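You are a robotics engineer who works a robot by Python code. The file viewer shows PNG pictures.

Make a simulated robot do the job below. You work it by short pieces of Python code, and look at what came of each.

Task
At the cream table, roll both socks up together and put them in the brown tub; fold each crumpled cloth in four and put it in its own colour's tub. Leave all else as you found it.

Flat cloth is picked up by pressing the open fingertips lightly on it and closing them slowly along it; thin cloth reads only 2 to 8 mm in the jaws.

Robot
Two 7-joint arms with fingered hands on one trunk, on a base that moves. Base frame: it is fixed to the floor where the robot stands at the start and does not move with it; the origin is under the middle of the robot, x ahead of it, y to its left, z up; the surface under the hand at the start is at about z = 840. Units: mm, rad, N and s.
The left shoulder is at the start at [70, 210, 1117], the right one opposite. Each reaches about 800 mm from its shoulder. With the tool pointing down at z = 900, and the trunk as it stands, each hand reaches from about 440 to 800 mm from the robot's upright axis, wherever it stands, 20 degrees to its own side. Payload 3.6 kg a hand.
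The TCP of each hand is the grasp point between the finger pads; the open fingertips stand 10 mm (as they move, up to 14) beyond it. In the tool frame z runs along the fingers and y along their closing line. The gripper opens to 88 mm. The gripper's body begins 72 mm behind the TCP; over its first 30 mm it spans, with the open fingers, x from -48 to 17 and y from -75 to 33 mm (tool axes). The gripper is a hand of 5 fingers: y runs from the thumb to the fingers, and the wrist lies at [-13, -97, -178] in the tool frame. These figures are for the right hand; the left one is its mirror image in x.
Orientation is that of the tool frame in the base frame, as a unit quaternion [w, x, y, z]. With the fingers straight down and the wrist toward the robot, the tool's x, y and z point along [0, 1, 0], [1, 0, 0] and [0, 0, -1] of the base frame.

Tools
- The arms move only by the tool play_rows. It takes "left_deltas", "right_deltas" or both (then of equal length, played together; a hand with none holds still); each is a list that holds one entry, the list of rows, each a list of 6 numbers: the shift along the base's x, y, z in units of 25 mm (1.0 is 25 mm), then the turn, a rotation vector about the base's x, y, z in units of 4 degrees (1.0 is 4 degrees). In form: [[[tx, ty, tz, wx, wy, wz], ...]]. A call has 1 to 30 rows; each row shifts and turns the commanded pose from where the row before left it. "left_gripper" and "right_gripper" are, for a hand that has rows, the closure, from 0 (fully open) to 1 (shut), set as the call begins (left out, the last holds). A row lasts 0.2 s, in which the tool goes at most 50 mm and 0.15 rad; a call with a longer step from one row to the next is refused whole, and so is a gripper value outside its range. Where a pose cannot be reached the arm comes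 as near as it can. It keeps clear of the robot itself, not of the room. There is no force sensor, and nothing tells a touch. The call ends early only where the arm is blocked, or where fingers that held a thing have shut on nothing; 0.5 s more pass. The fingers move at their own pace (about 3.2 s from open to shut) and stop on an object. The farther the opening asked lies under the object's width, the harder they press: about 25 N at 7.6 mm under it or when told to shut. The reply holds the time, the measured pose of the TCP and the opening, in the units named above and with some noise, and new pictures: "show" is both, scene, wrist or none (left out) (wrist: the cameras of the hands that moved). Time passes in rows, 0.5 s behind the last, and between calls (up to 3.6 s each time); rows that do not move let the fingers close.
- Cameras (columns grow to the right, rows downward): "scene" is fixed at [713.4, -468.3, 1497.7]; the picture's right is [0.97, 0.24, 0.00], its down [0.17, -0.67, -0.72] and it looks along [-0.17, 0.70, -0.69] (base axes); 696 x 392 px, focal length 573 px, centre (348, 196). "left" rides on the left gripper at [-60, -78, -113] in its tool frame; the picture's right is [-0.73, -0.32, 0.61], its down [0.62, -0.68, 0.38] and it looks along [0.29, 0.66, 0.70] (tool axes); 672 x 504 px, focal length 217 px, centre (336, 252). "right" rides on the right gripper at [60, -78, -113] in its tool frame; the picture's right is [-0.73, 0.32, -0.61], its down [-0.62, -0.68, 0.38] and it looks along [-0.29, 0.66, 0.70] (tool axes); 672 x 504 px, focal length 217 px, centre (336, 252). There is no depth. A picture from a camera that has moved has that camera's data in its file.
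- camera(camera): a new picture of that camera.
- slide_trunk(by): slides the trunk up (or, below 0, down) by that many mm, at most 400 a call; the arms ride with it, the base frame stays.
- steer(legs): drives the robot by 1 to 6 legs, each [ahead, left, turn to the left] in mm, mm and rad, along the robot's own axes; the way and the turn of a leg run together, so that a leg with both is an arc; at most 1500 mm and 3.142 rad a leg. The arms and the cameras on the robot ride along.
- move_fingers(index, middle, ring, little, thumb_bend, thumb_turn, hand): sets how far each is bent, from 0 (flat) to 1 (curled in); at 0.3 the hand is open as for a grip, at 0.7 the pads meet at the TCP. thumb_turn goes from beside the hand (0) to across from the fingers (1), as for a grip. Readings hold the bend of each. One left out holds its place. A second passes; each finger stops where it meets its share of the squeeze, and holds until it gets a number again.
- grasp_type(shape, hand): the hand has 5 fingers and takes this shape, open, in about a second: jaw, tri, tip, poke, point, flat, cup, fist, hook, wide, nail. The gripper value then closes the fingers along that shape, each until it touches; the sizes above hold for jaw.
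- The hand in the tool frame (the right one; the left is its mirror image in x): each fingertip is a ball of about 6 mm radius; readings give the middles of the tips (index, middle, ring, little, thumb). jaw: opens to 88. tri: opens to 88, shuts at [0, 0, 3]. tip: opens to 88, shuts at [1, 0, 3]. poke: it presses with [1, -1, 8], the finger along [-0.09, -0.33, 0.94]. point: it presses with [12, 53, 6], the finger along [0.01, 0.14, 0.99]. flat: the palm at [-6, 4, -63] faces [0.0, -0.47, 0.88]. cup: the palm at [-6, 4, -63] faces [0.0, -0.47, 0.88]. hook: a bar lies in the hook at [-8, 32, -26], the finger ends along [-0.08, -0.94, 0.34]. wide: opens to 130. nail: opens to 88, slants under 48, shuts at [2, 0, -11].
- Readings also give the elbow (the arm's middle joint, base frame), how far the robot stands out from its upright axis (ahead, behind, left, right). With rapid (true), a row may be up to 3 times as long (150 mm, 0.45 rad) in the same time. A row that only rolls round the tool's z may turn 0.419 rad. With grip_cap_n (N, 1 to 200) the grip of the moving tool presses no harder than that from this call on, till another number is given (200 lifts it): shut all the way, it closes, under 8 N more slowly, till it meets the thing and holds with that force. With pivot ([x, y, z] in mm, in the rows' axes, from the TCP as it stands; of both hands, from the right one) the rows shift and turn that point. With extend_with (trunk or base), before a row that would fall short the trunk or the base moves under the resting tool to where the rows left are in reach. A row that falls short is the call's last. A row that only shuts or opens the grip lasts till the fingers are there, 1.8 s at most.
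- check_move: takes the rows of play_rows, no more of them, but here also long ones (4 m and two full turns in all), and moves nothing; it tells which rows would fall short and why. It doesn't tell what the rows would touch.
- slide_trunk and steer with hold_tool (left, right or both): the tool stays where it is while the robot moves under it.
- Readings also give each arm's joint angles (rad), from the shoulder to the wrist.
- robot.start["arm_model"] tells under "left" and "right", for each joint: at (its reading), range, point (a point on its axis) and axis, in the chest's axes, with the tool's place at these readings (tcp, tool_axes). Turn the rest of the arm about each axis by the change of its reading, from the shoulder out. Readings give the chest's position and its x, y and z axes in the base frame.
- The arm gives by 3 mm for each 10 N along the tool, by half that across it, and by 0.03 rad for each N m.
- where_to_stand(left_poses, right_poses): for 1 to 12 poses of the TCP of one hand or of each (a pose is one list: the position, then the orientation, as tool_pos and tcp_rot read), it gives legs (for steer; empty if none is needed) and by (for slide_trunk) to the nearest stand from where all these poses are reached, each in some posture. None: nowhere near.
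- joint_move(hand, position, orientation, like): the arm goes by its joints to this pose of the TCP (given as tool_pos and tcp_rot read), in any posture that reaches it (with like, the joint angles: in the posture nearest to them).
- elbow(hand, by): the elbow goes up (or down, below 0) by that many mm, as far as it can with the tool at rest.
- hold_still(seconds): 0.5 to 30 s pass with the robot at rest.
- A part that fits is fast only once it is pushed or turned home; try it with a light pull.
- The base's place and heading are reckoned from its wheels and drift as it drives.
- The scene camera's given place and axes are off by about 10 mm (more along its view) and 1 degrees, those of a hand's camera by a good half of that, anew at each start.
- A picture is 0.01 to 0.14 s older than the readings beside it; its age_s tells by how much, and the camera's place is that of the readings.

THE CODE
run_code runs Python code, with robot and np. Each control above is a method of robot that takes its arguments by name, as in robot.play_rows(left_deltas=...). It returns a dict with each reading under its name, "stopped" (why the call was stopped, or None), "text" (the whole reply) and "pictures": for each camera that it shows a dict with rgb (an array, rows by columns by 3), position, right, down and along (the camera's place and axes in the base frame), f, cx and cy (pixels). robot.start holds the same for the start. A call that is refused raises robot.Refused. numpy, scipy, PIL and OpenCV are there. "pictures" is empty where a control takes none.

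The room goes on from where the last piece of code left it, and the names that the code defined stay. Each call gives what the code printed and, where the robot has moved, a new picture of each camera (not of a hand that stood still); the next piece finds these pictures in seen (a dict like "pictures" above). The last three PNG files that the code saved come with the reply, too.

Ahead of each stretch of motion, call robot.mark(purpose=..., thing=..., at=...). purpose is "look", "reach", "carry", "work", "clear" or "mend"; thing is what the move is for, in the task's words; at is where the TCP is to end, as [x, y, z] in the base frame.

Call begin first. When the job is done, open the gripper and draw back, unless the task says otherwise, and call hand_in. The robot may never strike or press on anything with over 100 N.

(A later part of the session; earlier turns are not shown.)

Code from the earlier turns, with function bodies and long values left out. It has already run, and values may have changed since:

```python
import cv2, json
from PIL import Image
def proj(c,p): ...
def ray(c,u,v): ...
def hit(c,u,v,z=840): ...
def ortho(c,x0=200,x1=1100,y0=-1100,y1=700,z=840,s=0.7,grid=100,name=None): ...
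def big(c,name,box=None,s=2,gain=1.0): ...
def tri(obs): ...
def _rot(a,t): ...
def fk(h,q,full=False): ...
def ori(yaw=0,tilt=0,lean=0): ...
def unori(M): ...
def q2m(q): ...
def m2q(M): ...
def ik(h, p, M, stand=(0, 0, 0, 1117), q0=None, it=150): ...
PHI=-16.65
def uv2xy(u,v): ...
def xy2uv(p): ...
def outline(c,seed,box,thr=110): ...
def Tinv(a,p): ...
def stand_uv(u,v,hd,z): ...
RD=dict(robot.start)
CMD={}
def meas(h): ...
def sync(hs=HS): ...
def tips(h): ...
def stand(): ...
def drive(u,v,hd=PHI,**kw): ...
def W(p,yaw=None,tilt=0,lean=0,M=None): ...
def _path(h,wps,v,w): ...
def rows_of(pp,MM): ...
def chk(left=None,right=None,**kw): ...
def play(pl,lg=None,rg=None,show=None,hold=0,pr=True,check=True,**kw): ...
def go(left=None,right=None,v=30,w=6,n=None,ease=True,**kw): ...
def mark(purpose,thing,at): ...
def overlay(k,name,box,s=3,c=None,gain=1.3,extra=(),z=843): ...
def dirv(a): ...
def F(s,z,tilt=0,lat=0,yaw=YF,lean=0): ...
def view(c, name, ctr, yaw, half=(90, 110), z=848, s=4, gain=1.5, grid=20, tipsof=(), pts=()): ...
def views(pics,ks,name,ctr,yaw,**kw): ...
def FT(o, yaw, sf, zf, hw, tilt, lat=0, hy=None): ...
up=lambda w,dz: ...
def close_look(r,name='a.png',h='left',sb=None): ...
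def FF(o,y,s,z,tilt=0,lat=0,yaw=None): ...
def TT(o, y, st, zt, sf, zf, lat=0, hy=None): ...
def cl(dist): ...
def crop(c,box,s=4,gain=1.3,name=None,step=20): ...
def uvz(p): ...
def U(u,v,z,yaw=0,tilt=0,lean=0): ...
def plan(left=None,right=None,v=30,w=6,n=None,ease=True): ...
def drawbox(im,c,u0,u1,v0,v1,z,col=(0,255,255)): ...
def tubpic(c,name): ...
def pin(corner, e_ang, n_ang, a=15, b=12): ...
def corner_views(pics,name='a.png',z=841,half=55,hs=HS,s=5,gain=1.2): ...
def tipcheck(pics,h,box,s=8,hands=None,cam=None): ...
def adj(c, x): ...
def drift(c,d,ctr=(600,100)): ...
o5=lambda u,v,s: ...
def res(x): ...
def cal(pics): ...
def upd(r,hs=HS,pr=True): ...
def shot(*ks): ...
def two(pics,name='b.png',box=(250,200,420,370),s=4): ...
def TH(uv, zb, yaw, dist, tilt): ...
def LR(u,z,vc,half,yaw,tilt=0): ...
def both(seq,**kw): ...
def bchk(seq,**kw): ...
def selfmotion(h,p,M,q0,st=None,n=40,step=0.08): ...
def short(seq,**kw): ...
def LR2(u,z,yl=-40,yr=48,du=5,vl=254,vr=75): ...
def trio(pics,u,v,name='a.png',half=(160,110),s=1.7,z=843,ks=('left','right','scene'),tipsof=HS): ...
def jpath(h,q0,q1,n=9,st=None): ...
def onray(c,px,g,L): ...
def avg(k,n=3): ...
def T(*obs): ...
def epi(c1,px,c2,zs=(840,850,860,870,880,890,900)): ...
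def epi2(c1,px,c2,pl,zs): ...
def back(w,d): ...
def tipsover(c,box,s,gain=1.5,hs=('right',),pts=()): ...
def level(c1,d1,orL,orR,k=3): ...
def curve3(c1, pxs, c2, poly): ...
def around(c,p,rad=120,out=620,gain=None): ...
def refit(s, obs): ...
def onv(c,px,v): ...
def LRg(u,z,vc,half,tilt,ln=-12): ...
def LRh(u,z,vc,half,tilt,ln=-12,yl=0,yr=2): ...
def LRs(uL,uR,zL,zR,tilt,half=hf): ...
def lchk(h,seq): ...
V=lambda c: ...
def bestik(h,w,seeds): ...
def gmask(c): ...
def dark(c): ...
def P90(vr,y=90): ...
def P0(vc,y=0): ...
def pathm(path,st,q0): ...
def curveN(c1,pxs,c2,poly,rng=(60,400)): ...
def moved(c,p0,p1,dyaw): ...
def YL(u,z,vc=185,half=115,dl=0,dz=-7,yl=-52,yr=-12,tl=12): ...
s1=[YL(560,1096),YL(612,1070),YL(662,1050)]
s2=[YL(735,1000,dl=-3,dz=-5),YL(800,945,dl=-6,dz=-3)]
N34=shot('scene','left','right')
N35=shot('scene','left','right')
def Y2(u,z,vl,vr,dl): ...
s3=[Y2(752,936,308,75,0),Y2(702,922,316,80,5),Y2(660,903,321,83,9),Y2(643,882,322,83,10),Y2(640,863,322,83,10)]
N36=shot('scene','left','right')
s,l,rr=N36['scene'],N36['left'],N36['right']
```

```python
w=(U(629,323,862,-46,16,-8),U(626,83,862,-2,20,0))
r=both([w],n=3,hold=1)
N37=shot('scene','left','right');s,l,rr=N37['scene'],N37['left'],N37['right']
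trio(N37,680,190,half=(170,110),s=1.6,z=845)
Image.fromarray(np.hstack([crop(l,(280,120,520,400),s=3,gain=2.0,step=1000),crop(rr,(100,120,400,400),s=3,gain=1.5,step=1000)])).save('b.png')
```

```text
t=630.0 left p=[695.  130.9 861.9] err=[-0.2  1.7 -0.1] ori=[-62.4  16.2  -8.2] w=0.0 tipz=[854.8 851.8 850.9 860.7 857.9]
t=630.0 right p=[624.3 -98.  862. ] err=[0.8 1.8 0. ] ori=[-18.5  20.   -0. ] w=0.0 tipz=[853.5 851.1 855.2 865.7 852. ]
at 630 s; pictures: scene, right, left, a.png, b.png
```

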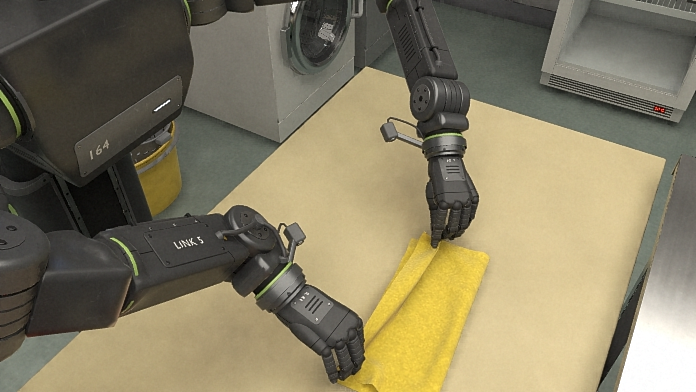

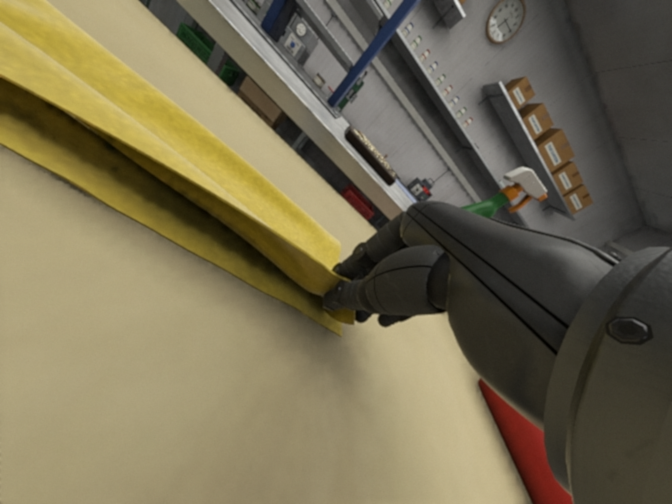

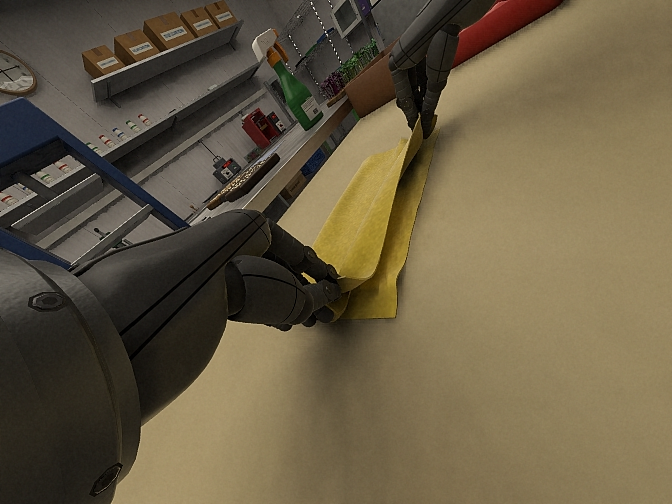

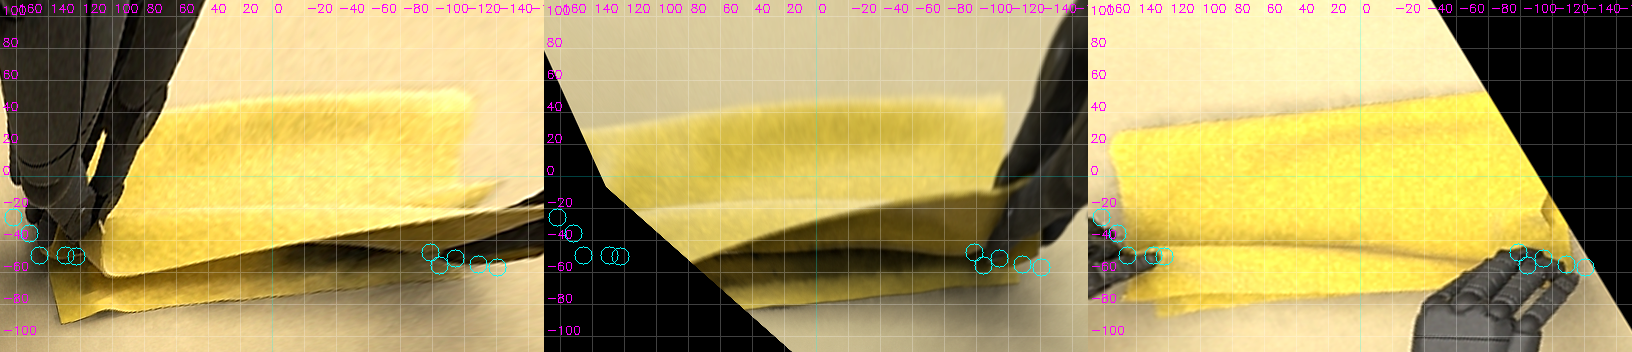

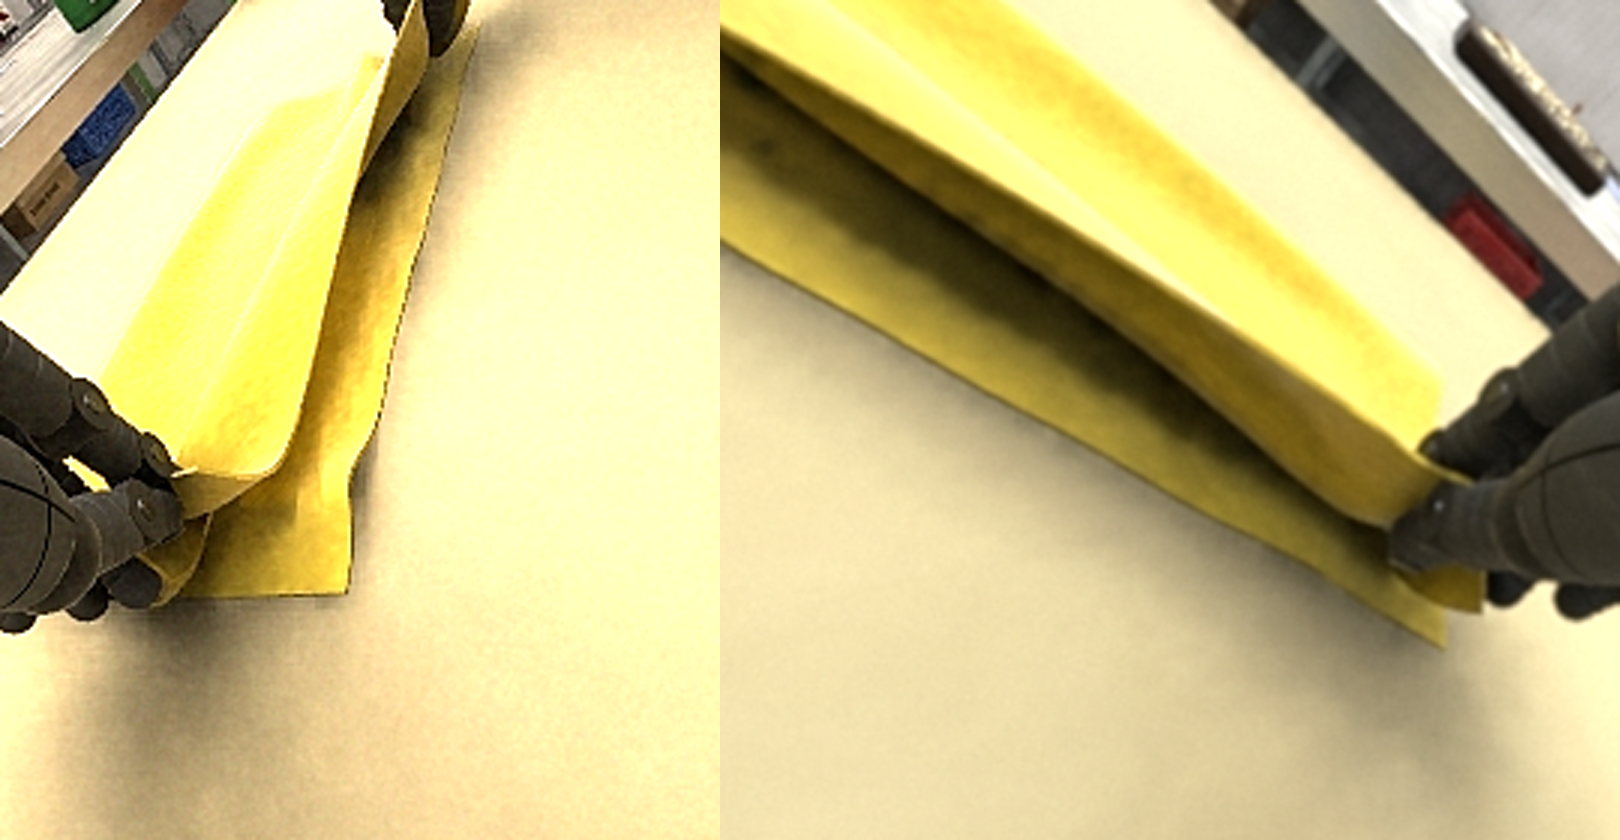

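```python
mark('clear','yellow cloth',U(620,80,920)[0])
r=both([(U(627,324,863,-46,16,-8),U(622,83,864,-2,20,0))],n=6,ease=False,lg=cl(58),rg=cl(54))
lw=U(560,430,1010,-45,5,0);rw=U(655,185,935,95,0,0)
Ls=[U(622,332,915,-46,12,-6),U(595,380,980,-45,8,-3),lw];Rs=[U(616,80,915,2,16),U(630,120,945,50,5),rw]
chk(left=Ls,right=Rs)
mark('reach','yellow cloth',rw[0])
r=go(left=Ls,right=Rs,rg=cl(68),hold=2)
N38=shot('scene','left','right')
trio(N38,660,190,half=(165,110),s=1.65,z=844)
```

```text
t=632.1 left p=[693.6 133.1 863.5] err=[0.1 2.3 0.5] ori=[-62.3  16.   -8.3] w=46.1 tipz=[863.  861.4 862.4 871.6 846.9]
t=632.1 right p=[620.7 -97.  863.6] err=[ 1.   1.7 -0.4] ori=[-18.5  20.   -0. ] w=41.9 tipz=[863.7 863.9 866.5 877.1 846. ]
20 rows: every row is in reach
left fingertips at the last pose, as now bent (base frame): [[669.0, 225.0, 1010.0], [681.0, 232.0, 1010.0], [694.0, 239.0, 1013.0], [706.0, 244.0, 1024.0], [646.0, 280.0, 1005.0]]
right fingertips at the last pose, as now bent (base frame): [[682.0, 19.0, 932.0], [696.0, 16.0, 932.0], [710.0, 13.0, 935.0], [722.0, 13.0, 945.0], [676.0, -36.0, 933.0]]
t=637.5 left p=[ 660.2  254.  1010.5] err=[0.5 2.5 0.5] ori=[-61.4   5.1  -0.4] w=46.1 tipz=[1003.8 1004.  1007.  1017.9  999.2]
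t=637.5 right p=[682.3  -9.  934.7] err=[ 1.8  1.4 -0.3] ori=[78.6  0.2  0. ] w=52.7 tipz=[924.9 926.1 928.2 939.7 926.8]
at 637 s; pictures: scene, right, left, a.png
```

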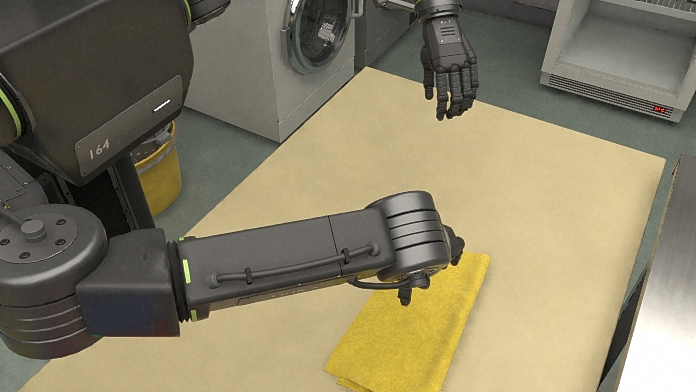

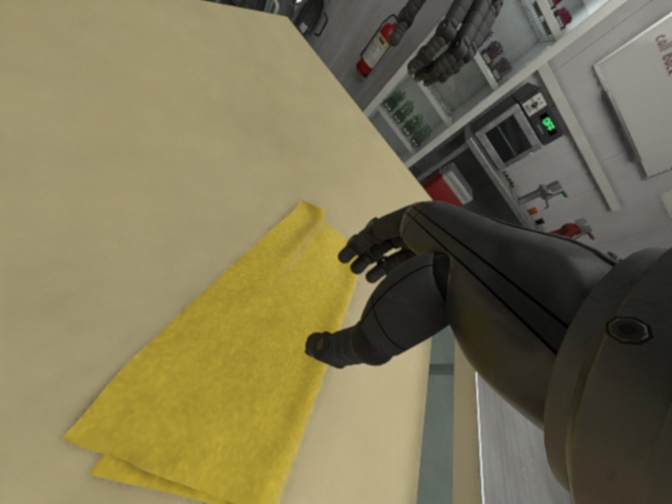

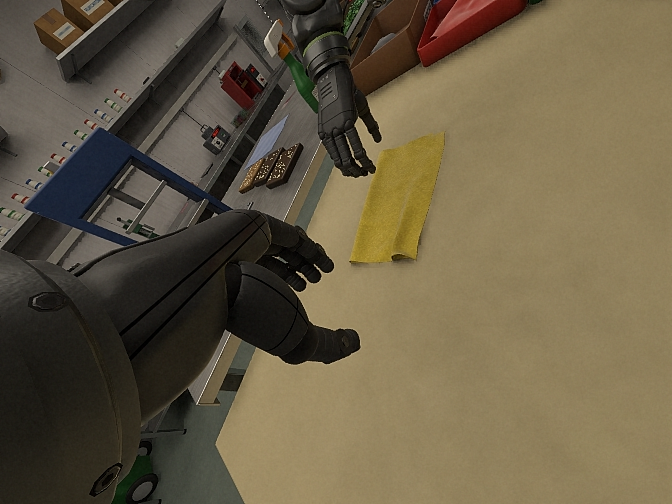

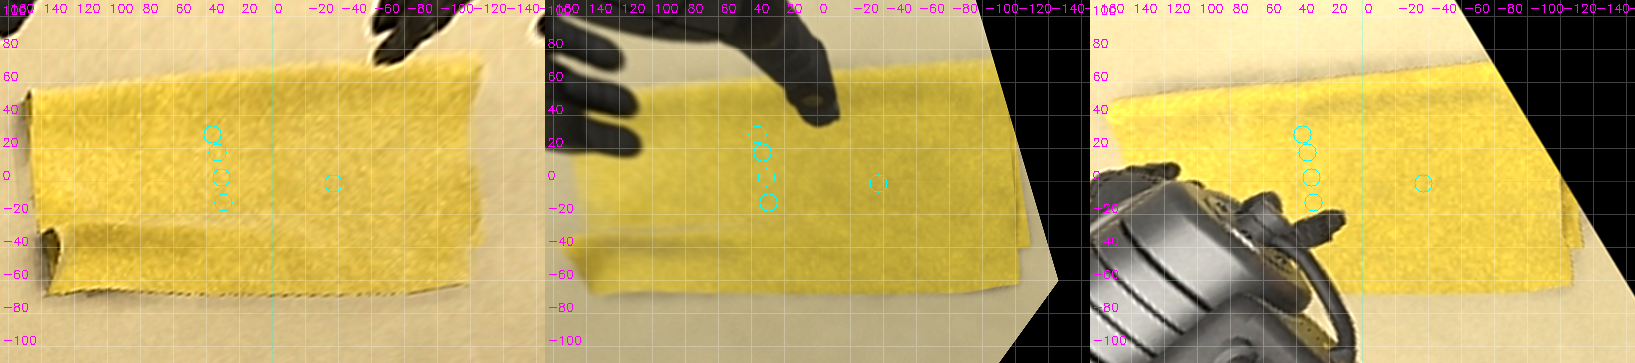

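```python
g=U(654.5,198,848.6,92.5,0,0)
mark('reach','yellow cloth',g[0])
r=go(right=[up(g,22),g],v=18,hold=1)
print(uvz(meas('right')[0]))
r=go(right=[g],n=1,hold=9,rg=1,grip_cap_n=25)
print(RD['right_fingertips'])
N39=shot('scene','left','right')
Image.fromarray(np.hstack([around(N39[k],g[0],150,560,gain=gn) for k,gn in (('scene',1.1),('left',2.0),('right',1.4))])).save('a.png')
```

```text
t=639.7 right p=[685.3   3.9 851.2] err=[1.5 1.7 2.6] ori=[75.8  0.4 -0.2] w=56.2 tipz=[841.  842.7 844.9 856.4 842.1]
[655. 200. 851.]
t=644.4 right p=[685.3   3.7 852.2] err=[1.5 1.5 3.6] ori=[75.8  0.2 -0.3] w=0.0 tipz=[842.1 842.5 845.1 856.5 843.1]
[[5.7, 2.9, 4.1], [-10.6, 2.0, 3.8], [-23.1, 0.5, 1.2], [-36.2, 1.1, -10.1], [-1.0, -10.1, 3.1]]
at 644 s; pictures: scene, right, a.png
```

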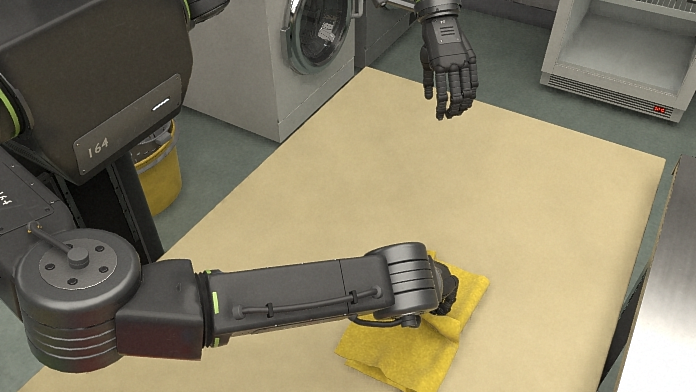

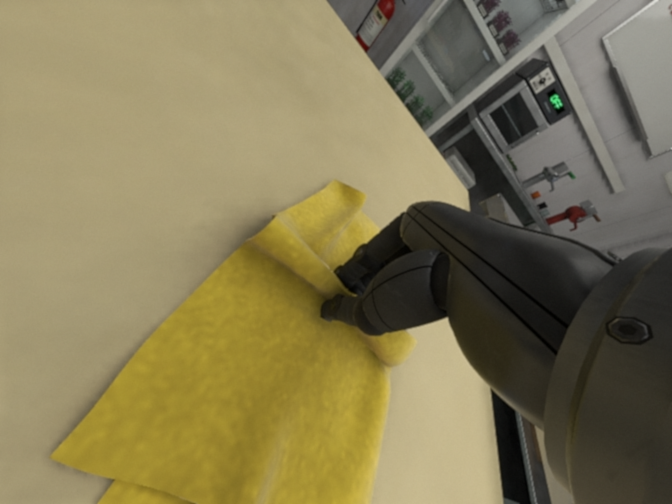

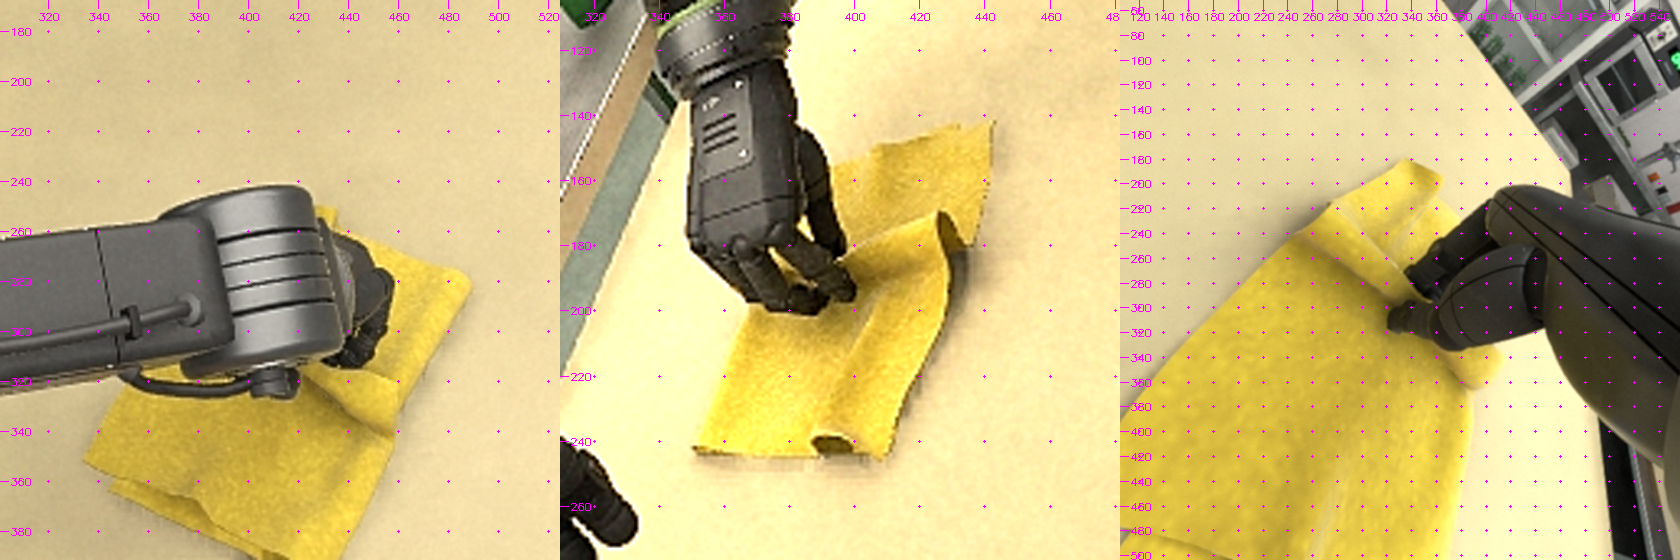

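```python
w=U(650,190,990,90,0,0)
mark('work','yellow cloth',w[0])
r=go(right=[up(g,12),up(g,60),w],v=14,hold=2)
N40=shot('scene','left','right')
Image.fromarray(np.hstack([around(N40[k],w[0]-[0,0,60],120,560,gain=gn) for k,gn in (('scene',1.1),('left',2.0),('right',1.4))])).save('a.png')
print(RD['right_fingertips'],np.round(RD['right_joint angles'],2))
```

```text
t=647.5 right p=[678.4  -2.8 990.1] err=[1.2 1.4 0.1] ori=[73.6  0.  -0.1] w=0.0 tipz=[980.  980.3 982.9 994.3 980.7]
[[5.7, 2.9, 4.1], [-10.6, 2.0, 3.8], [-23.1, 0.5, 1.2], [-36.2, 1.1, -10.1], [-0.8, -10.3, 3.4]] [ 1.76  0.35 -1.72  1.27  2.2  -1.05 -0.78]
at 648 s; pictures: scene, right, a.png
```

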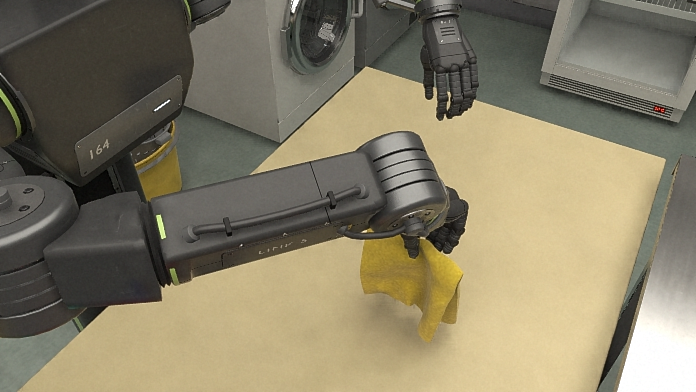

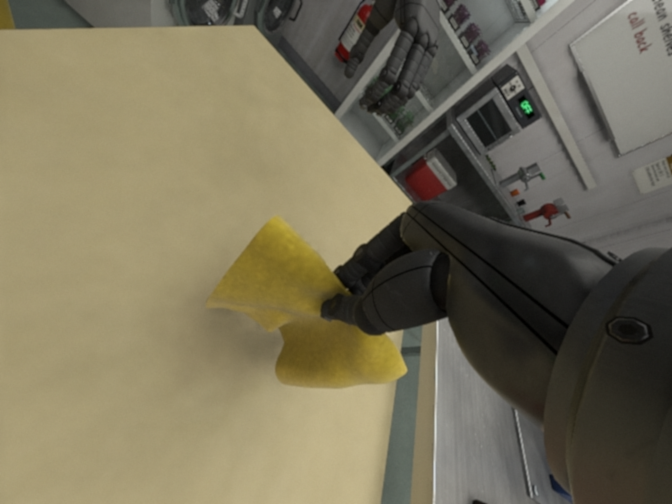

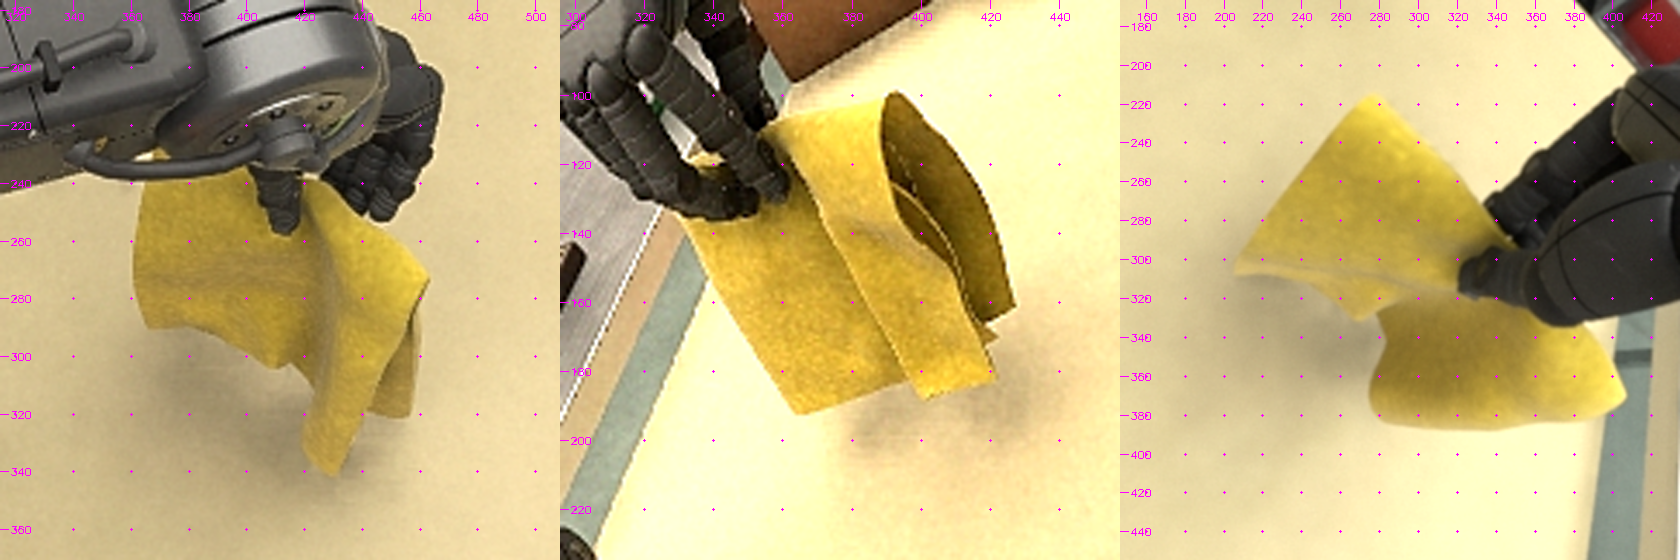

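```python
s,l,rr=[avg(k,4) for k in ('scene','left','right')];N40=dict(scene=s,left=l,right=rr)
Image.fromarray(np.hstack([crop(s,(350,220,475,350),s=6,gain=1.15,step=10),crop(l,(320,85,440,205),s=6.5,gain=2.3,step=10)[:780]])).save('a.png')
crop(rr,(190,200,420,400),s=4,gain=1.4,step=20,name='b.png')
c0=uvz(CMD['right'][0])
for nm,o in [('open ridge end',[(rr,276,215),(l,392,99)]),('thumb open corner',[(s,366,290),(rr,207,307),(l,427,161)]),('closed tip',[(s,430,342),(rr,277,378)]),('closed ridge',[(s,463,273),(rr,407,370)]),('finger closed',[(s,456,321),(l,365,192)]),('inner thumb corner',[(s,410,304),(rr,268,331)])]:
    p,e=tri(o);print(nm,uvz(p)-c0,np.abs(np.ravel(e)).max())
```

```text
open ridge end [-62.  10.  10.] 2.6
thumb open corner [ -55.  -17. -112.] 1.9
closed tip [  46.  -34. -130.] 1.9
closed ridge [ 66. -19.   9.] 1.7
finger closed [  64.   10. -124.] 0.3
inner thumb corner [   5.   -9. -108.] 0.3
at 648 s; pictures: a.png, b.png
```

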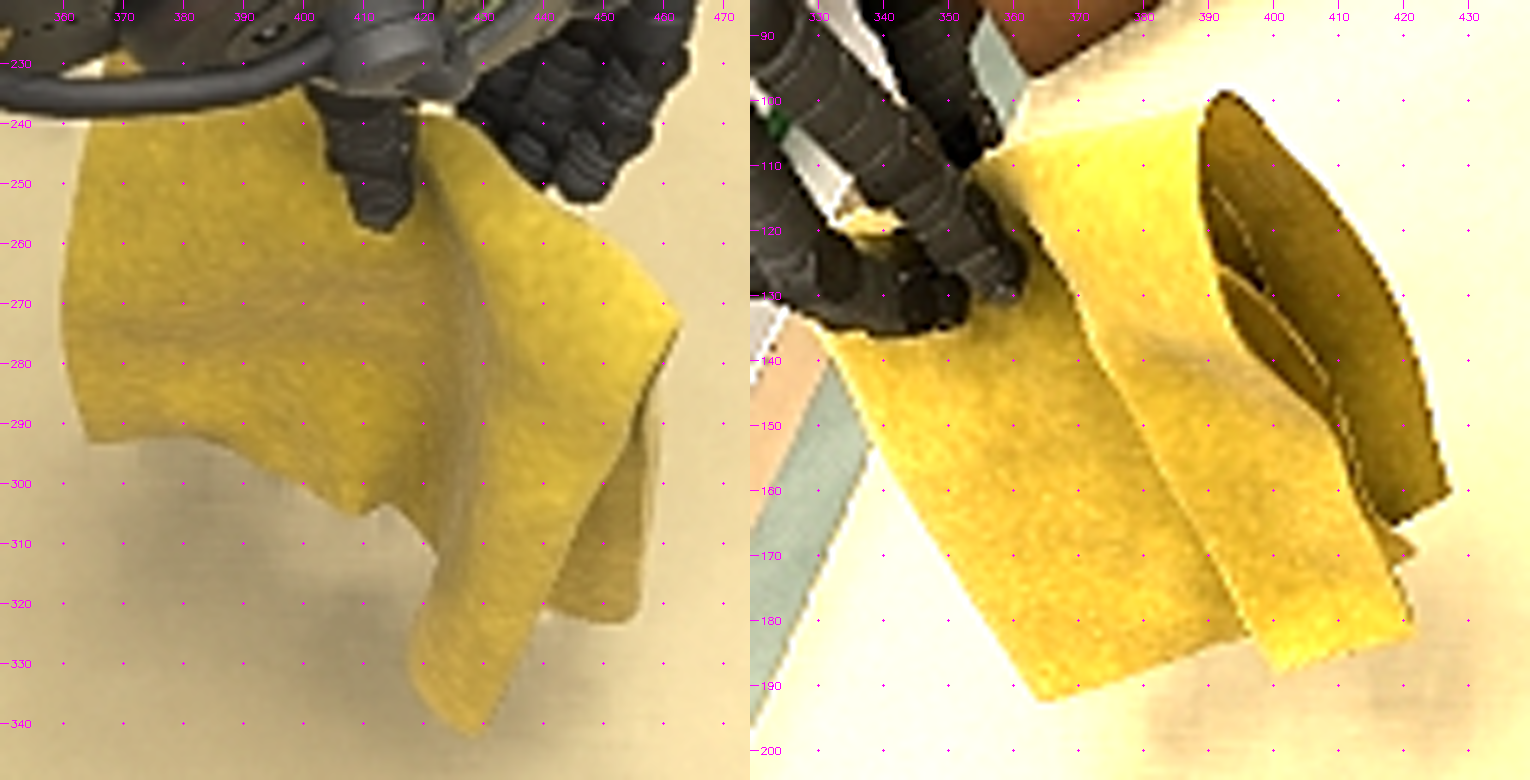

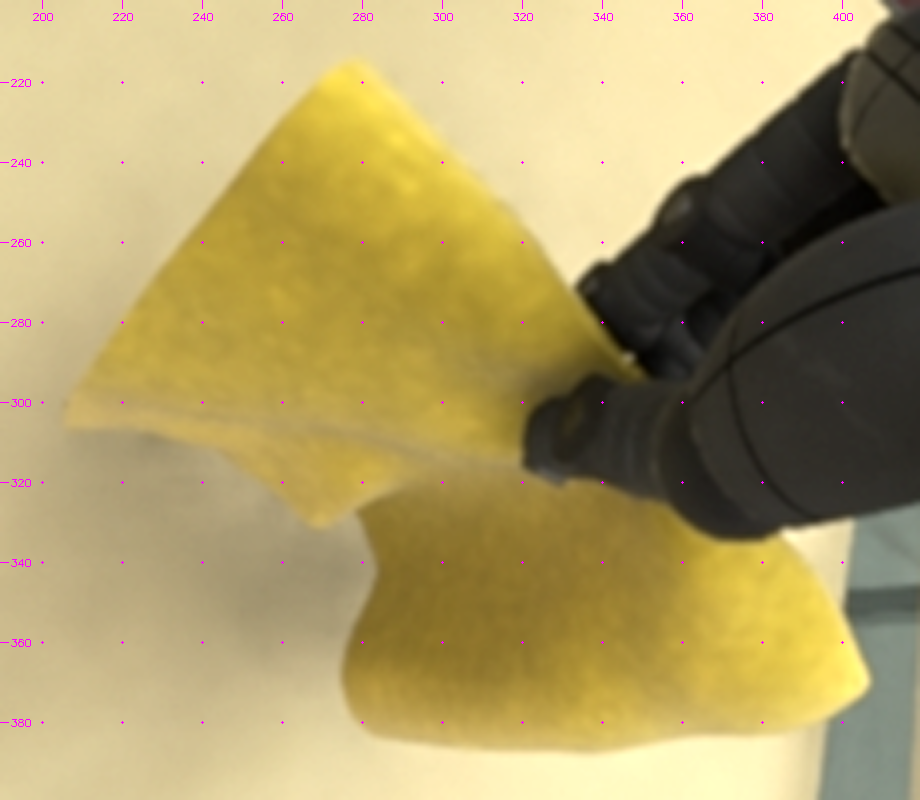

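```python
vc=-491
c1=[U(630,40,1025,70,0),U(605,-230,1030,30,0),U(585,-440,1025,3,0),U(565,vc,1012,0,0)]
p1=[U(540,vc,998,0,0),U(504,vc,988,0,3),U(462,vc,965,0,8),U(430,vc,938,0,12)]
p2=[U(394,vc,902,0,14),U(372,vc,879,0,10),U(355,vc,865,0,4)]
lchk('right',c1+p1+p2+[U(352,vc,900,0,3),U(380,vc+20,980,0,0)])
chk(right=c1,v=34)
```

```text
['every row is in reach']
22 rows: every row is in reach
right fingertips at the last pose, as now bent (base frame): [[406.0, -627.0, 1008.0], [400.0, -642.0, 1008.0], [395.0, -653.0, 1011.0], [392.0, -666.0, 1022.0], [392.0, -629.0, 1009.0]]
at 648 s; pictures: scene
```

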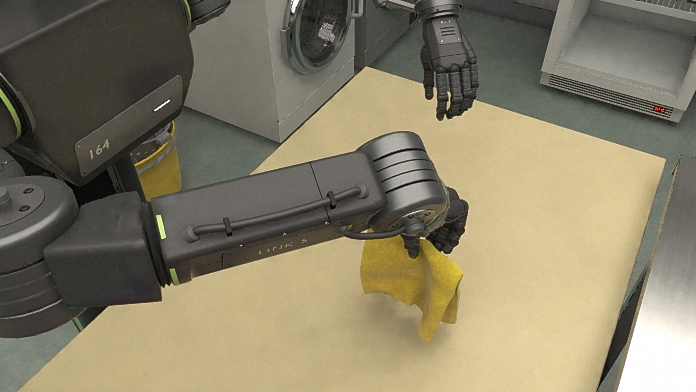

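```python
mark('carry','yellow cloth',p2[-1][0])
r=go(right=c1,v=30,hold=3)
N41=shot('right');rr=N41['right']
Image.fromarray(np.hstack([view(rr,None,uv2xy(500,-492),PHI,half=(130,150),z=884,s=2.4,gain=1.5,tipsof=['right']),crop(rr,(170,180,450,440),s=720/260,gain=1.4,step=1000)[:720]])).save('a.png')
print(RD['right_fingertips'],np.round(RD['right_joint angles'],2))
```

```text
t=655.0 right p=[ 401.4 -630.9 1012. ] err=[0.8 1.4 0. ] ori=[-16.7  -0.1  -0.2] w=0.0 tipz=[1001.5 1002.2 1005.1 1016.2 1003.2]
[[4.6, 2.1, 4.5], [-10.6, 2.0, 3.8], [-23.8, 0.8, 1.0], [-36.2, 1.1, -10.1], [-1.8, -9.9, 2.8]] [ 2.12  1.48 -1.92  1.02  1.8  -1.18 -0.49]
at 655 s; pictures: scene, right, a.png
```

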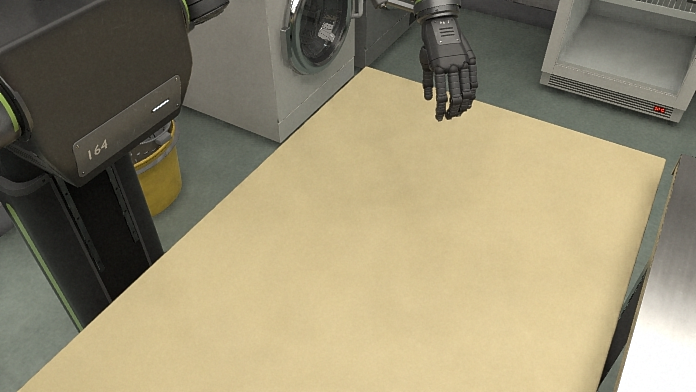

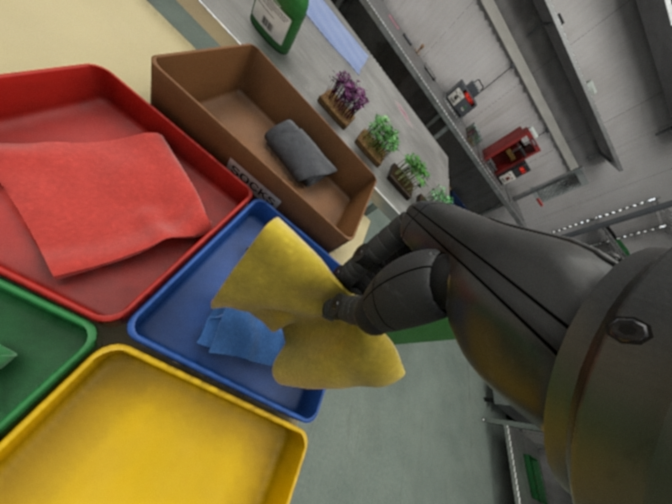

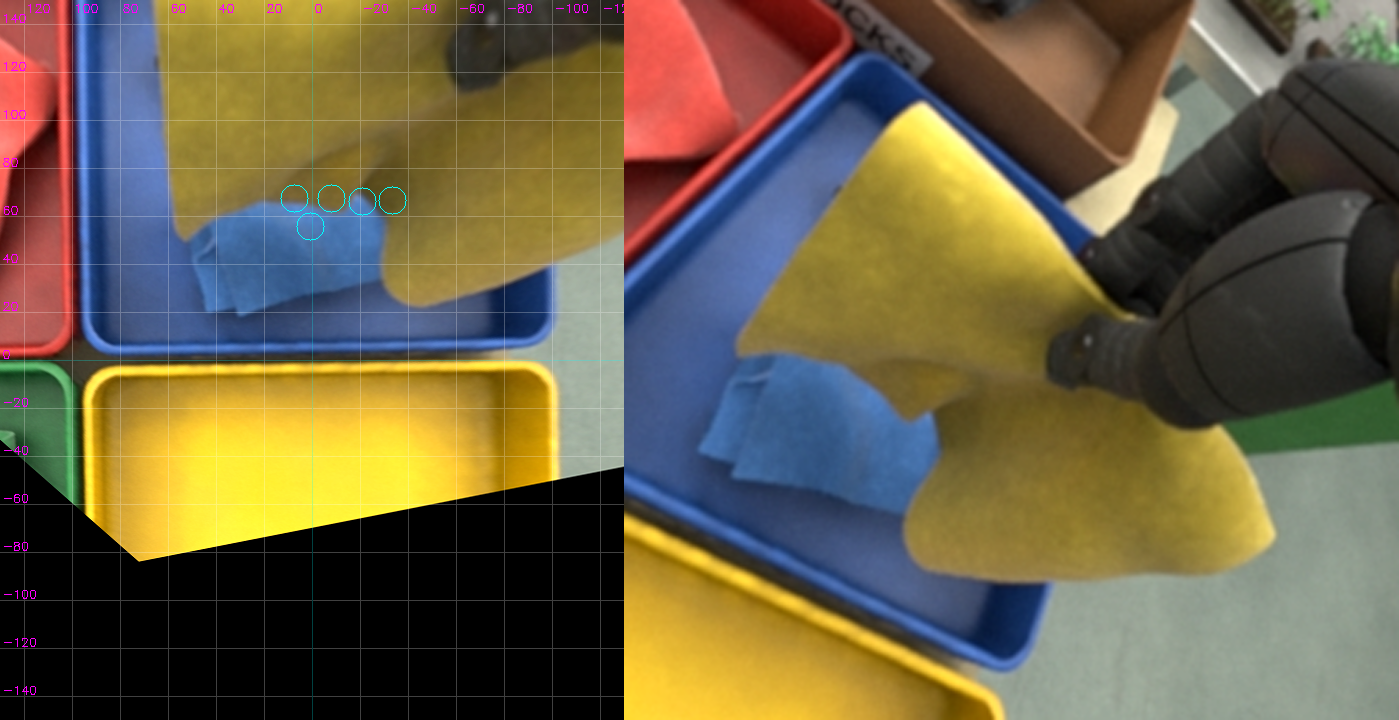

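```python
vc=-494
p1=[U(540,vc,998,0,0),U(504,vc,988,0,3),U(462,vc,965,0,8),U(430,vc,938,0,12)]
p2=[U(394,vc,902,0,14),U(372,vc,879,0,10),U(355,vc,865,0,4)]
r=go(right=p1+p2,v=16,hold=1)
N42=shot('right')
crop(N42['right'],(130,120,480,460),s=3,gain=1.4,name='a.png',step=1000)
print(RD['right_fingertips'],np.round(RD['right_joint angles'],2))
```

```text
t=659.8 right p=[ 199.  -572.8  865.1] err=[0.4 2.2 0.1] ori=[-16.6   4.    0. ] w=0.0 tipz=[856.7 855.4 858.2 869.2 855.6]
[[4.7, 2.8, 2.6], [-10.6, 2.0, 3.8], [-23.8, 0.8, 1.0], [-36.2, 1.1, -10.1], [-1.8, -9.9, 2.8]] [ 2.12  2.24 -1.92  1.52  1.7  -1.1  -0.75]
at 660 s; pictures: scene, right, a.png
```

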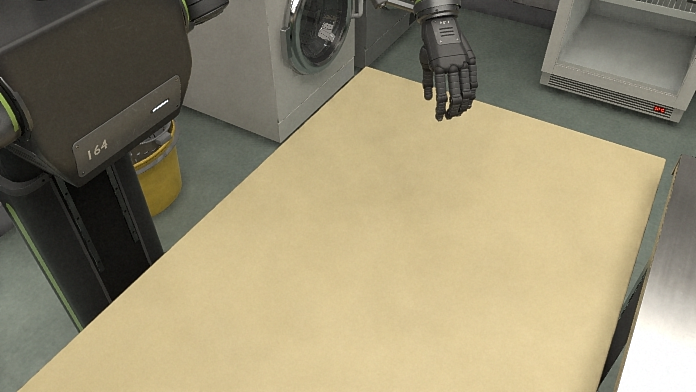

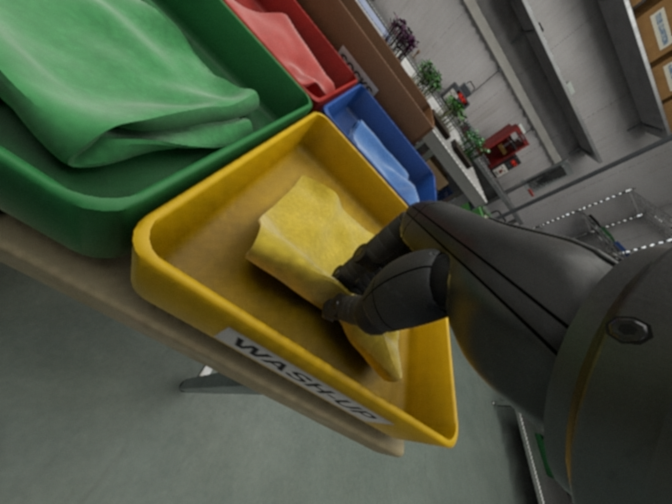

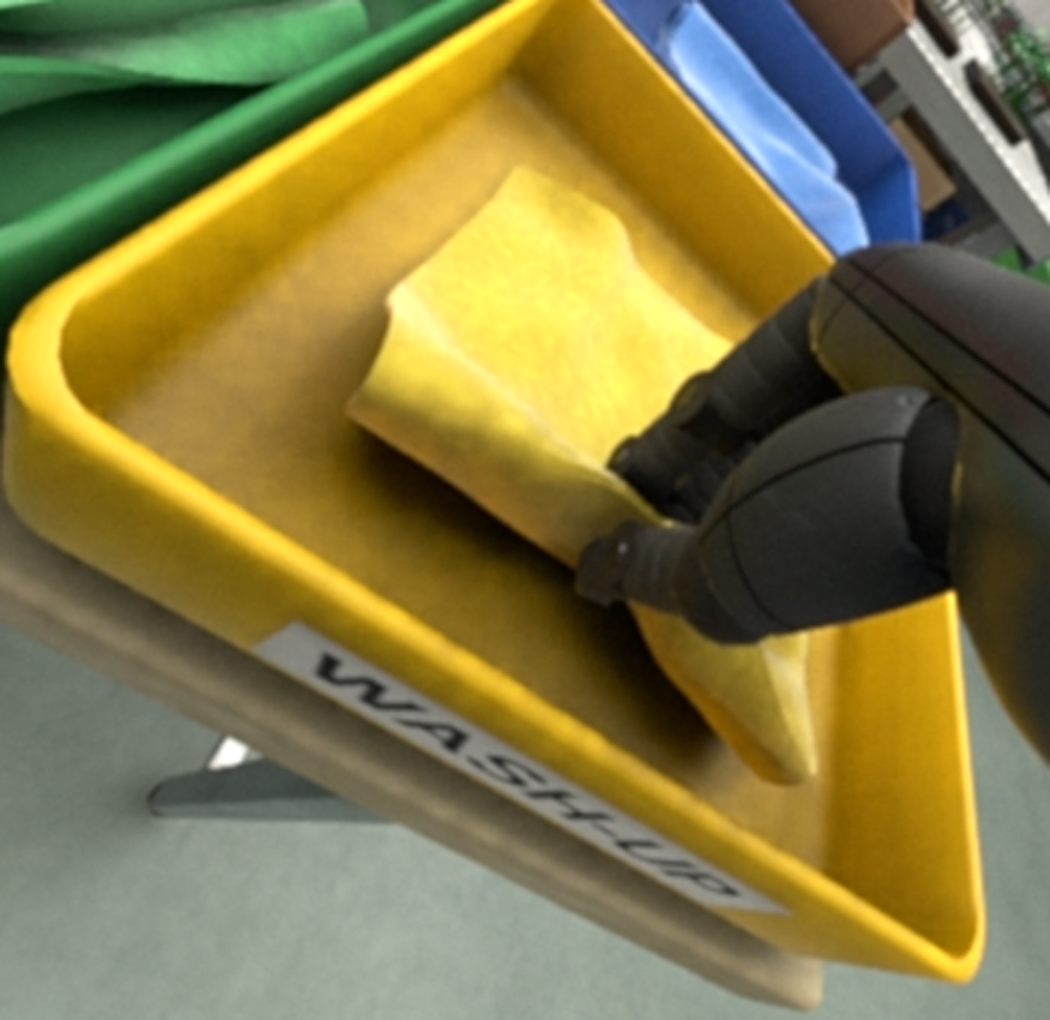

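```python
w=U(385,-470,990,0,0)
mark('clear','yellow cloth',w[0])
r=go(right=[U(353,vc,866,0,3)],n=4,hold=1,rg=cl(40))
r=go(right=[U(350,vc,902,0,2),w],v=20,hold=2)
N43=shot('right');rr=N43['right']
Image.fromarray(np.hstack([crop(rr,(170,170,480,480),s=2.3,gain=1.3,step=1000)[:704],view(rr,None,uv2xy(402,-495),PHI,half=(110,110),z=850,s=3.2,gain=1.25)])).save('a.png')
```

```text
t=661.0 right p=[ 197.5 -572.3  865.7] err=[ 0.8  2.1 -0.3] ori=[-16.7   2.9   0. ] w=27.9 tipz=[857.9 857.9 860.6 871.  856.1]
t=663.2 right p=[ 235.6 -558.2  990. ] err=[1.4 2.4 0. ] ori=[-16.6   0.   -0.3] w=27.7 tipz=[981.2 981.3 984.  994.4 981.4]
at 663 s; pictures: scene, right, a.png
```

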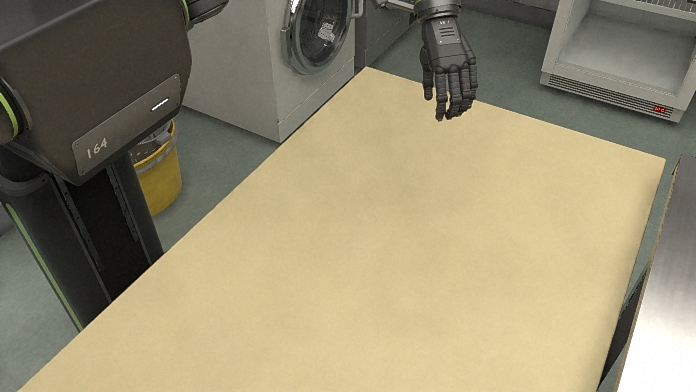

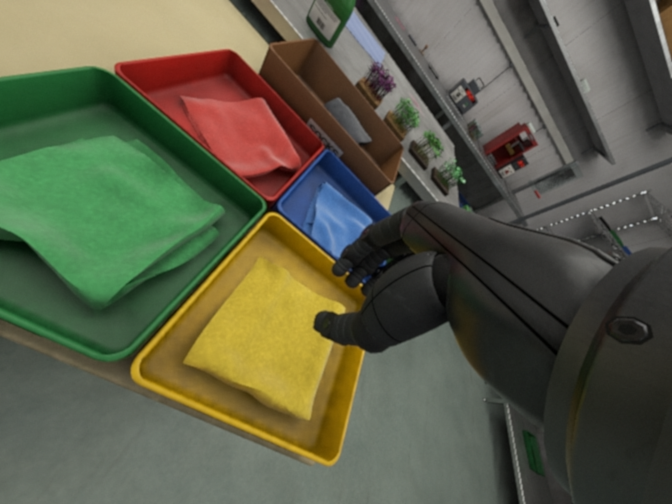

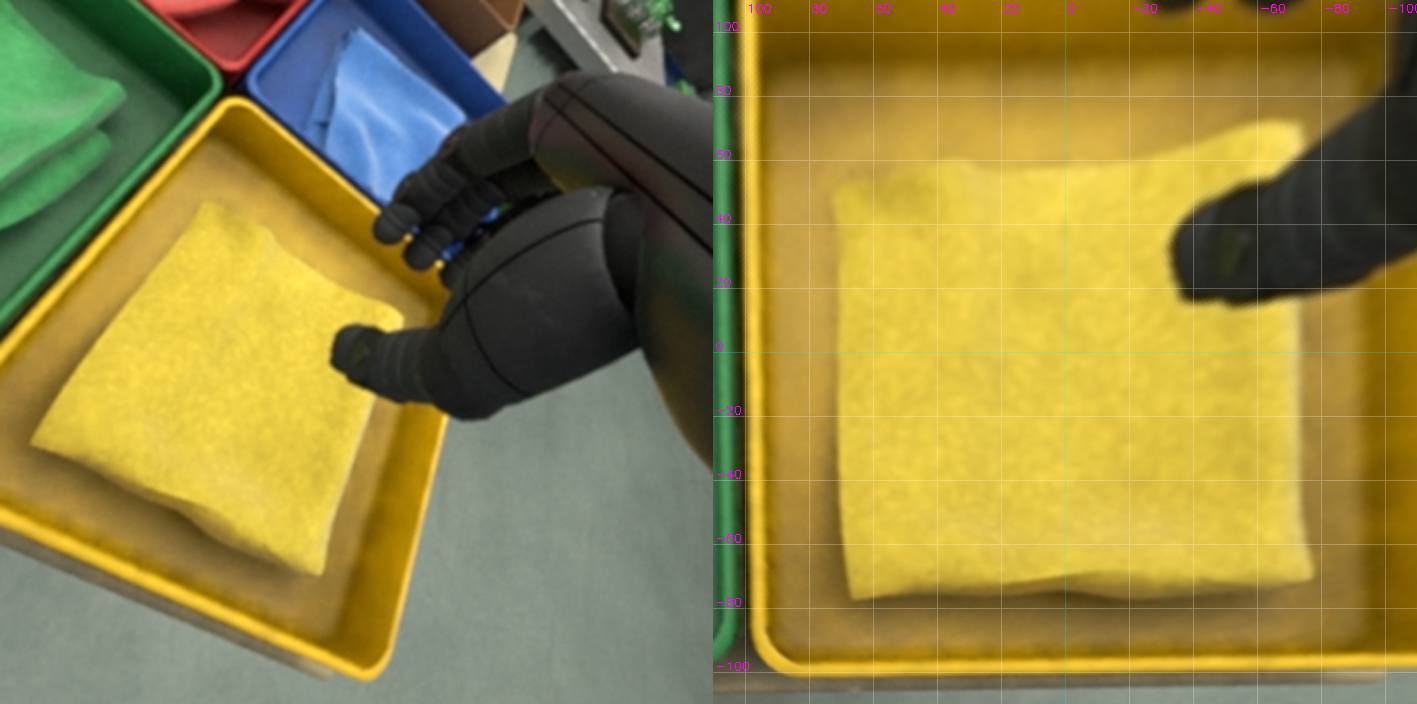

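```python
w=U(440,-330,1100,0,0);lw=U(540,430,1040,-40,5,0)
chk(left=[lw],right=[w])
mark('clear','yellow cloth',w[0])
r=go(left=[lw],right=[w],v=22,lg=0,rg=0,hold=5)
N44={k:avg(k,4) for k in ('right','left','scene')};rr=N44['right']
Image.fromarray(cv2.resize(np.clip(rr['rgb']*1.25,0,255).astype('u1'),None,fx=2,fy=2,interpolation=cv2.INTER_CUBIC)).save('a.png')
Image.fromarray(np.hstack([view(c,None,uv2xy(590,-400),PHI,half=(220,300),z=852,s=1.5,gain=1.3) for c in (rr,N41['right'])])).save('b.png')
print(RD['left_width'],RD['right_width'])
```

```text
8 rows: every row is in reach
left fingertips at the last pose, as now bent (base frame): [[652.0, 232.0, 1040.0], [664.0, 240.0, 1040.0], [676.0, 248.0, 1043.0], [687.0, 254.0, 1054.0], [624.0, 284.0, 1034.0]]
right fingertips at the last pose, as now bent (base frame): [[349.0, -441.0, 1097.0], [345.0, -456.0, 1097.0], [341.0, -468.0, 1100.0], [339.0, -481.0, 1110.0], [309.0, -435.0, 1097.0]]
t=666.8 left p=[ 640.9  259.  1041. ] err=[0.3 1.8 1. ] ori=[-56.6   4.8  -0.1] w=88.0 tipz=[1037.2 1036.4 1039.1 1053.7 1029.7]
t=666.8 right p=[ 328.8 -439.8 1100. ] err=[1.8 2.4 0. ] ori=[-16.5   0.1  -0.2] w=78.8 tipz=[1092.  1090.9 1094.9 1110.4 1093. ]
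88.0 78.8
at 668 s; pictures: scene, right, left, a.png, b.png
```

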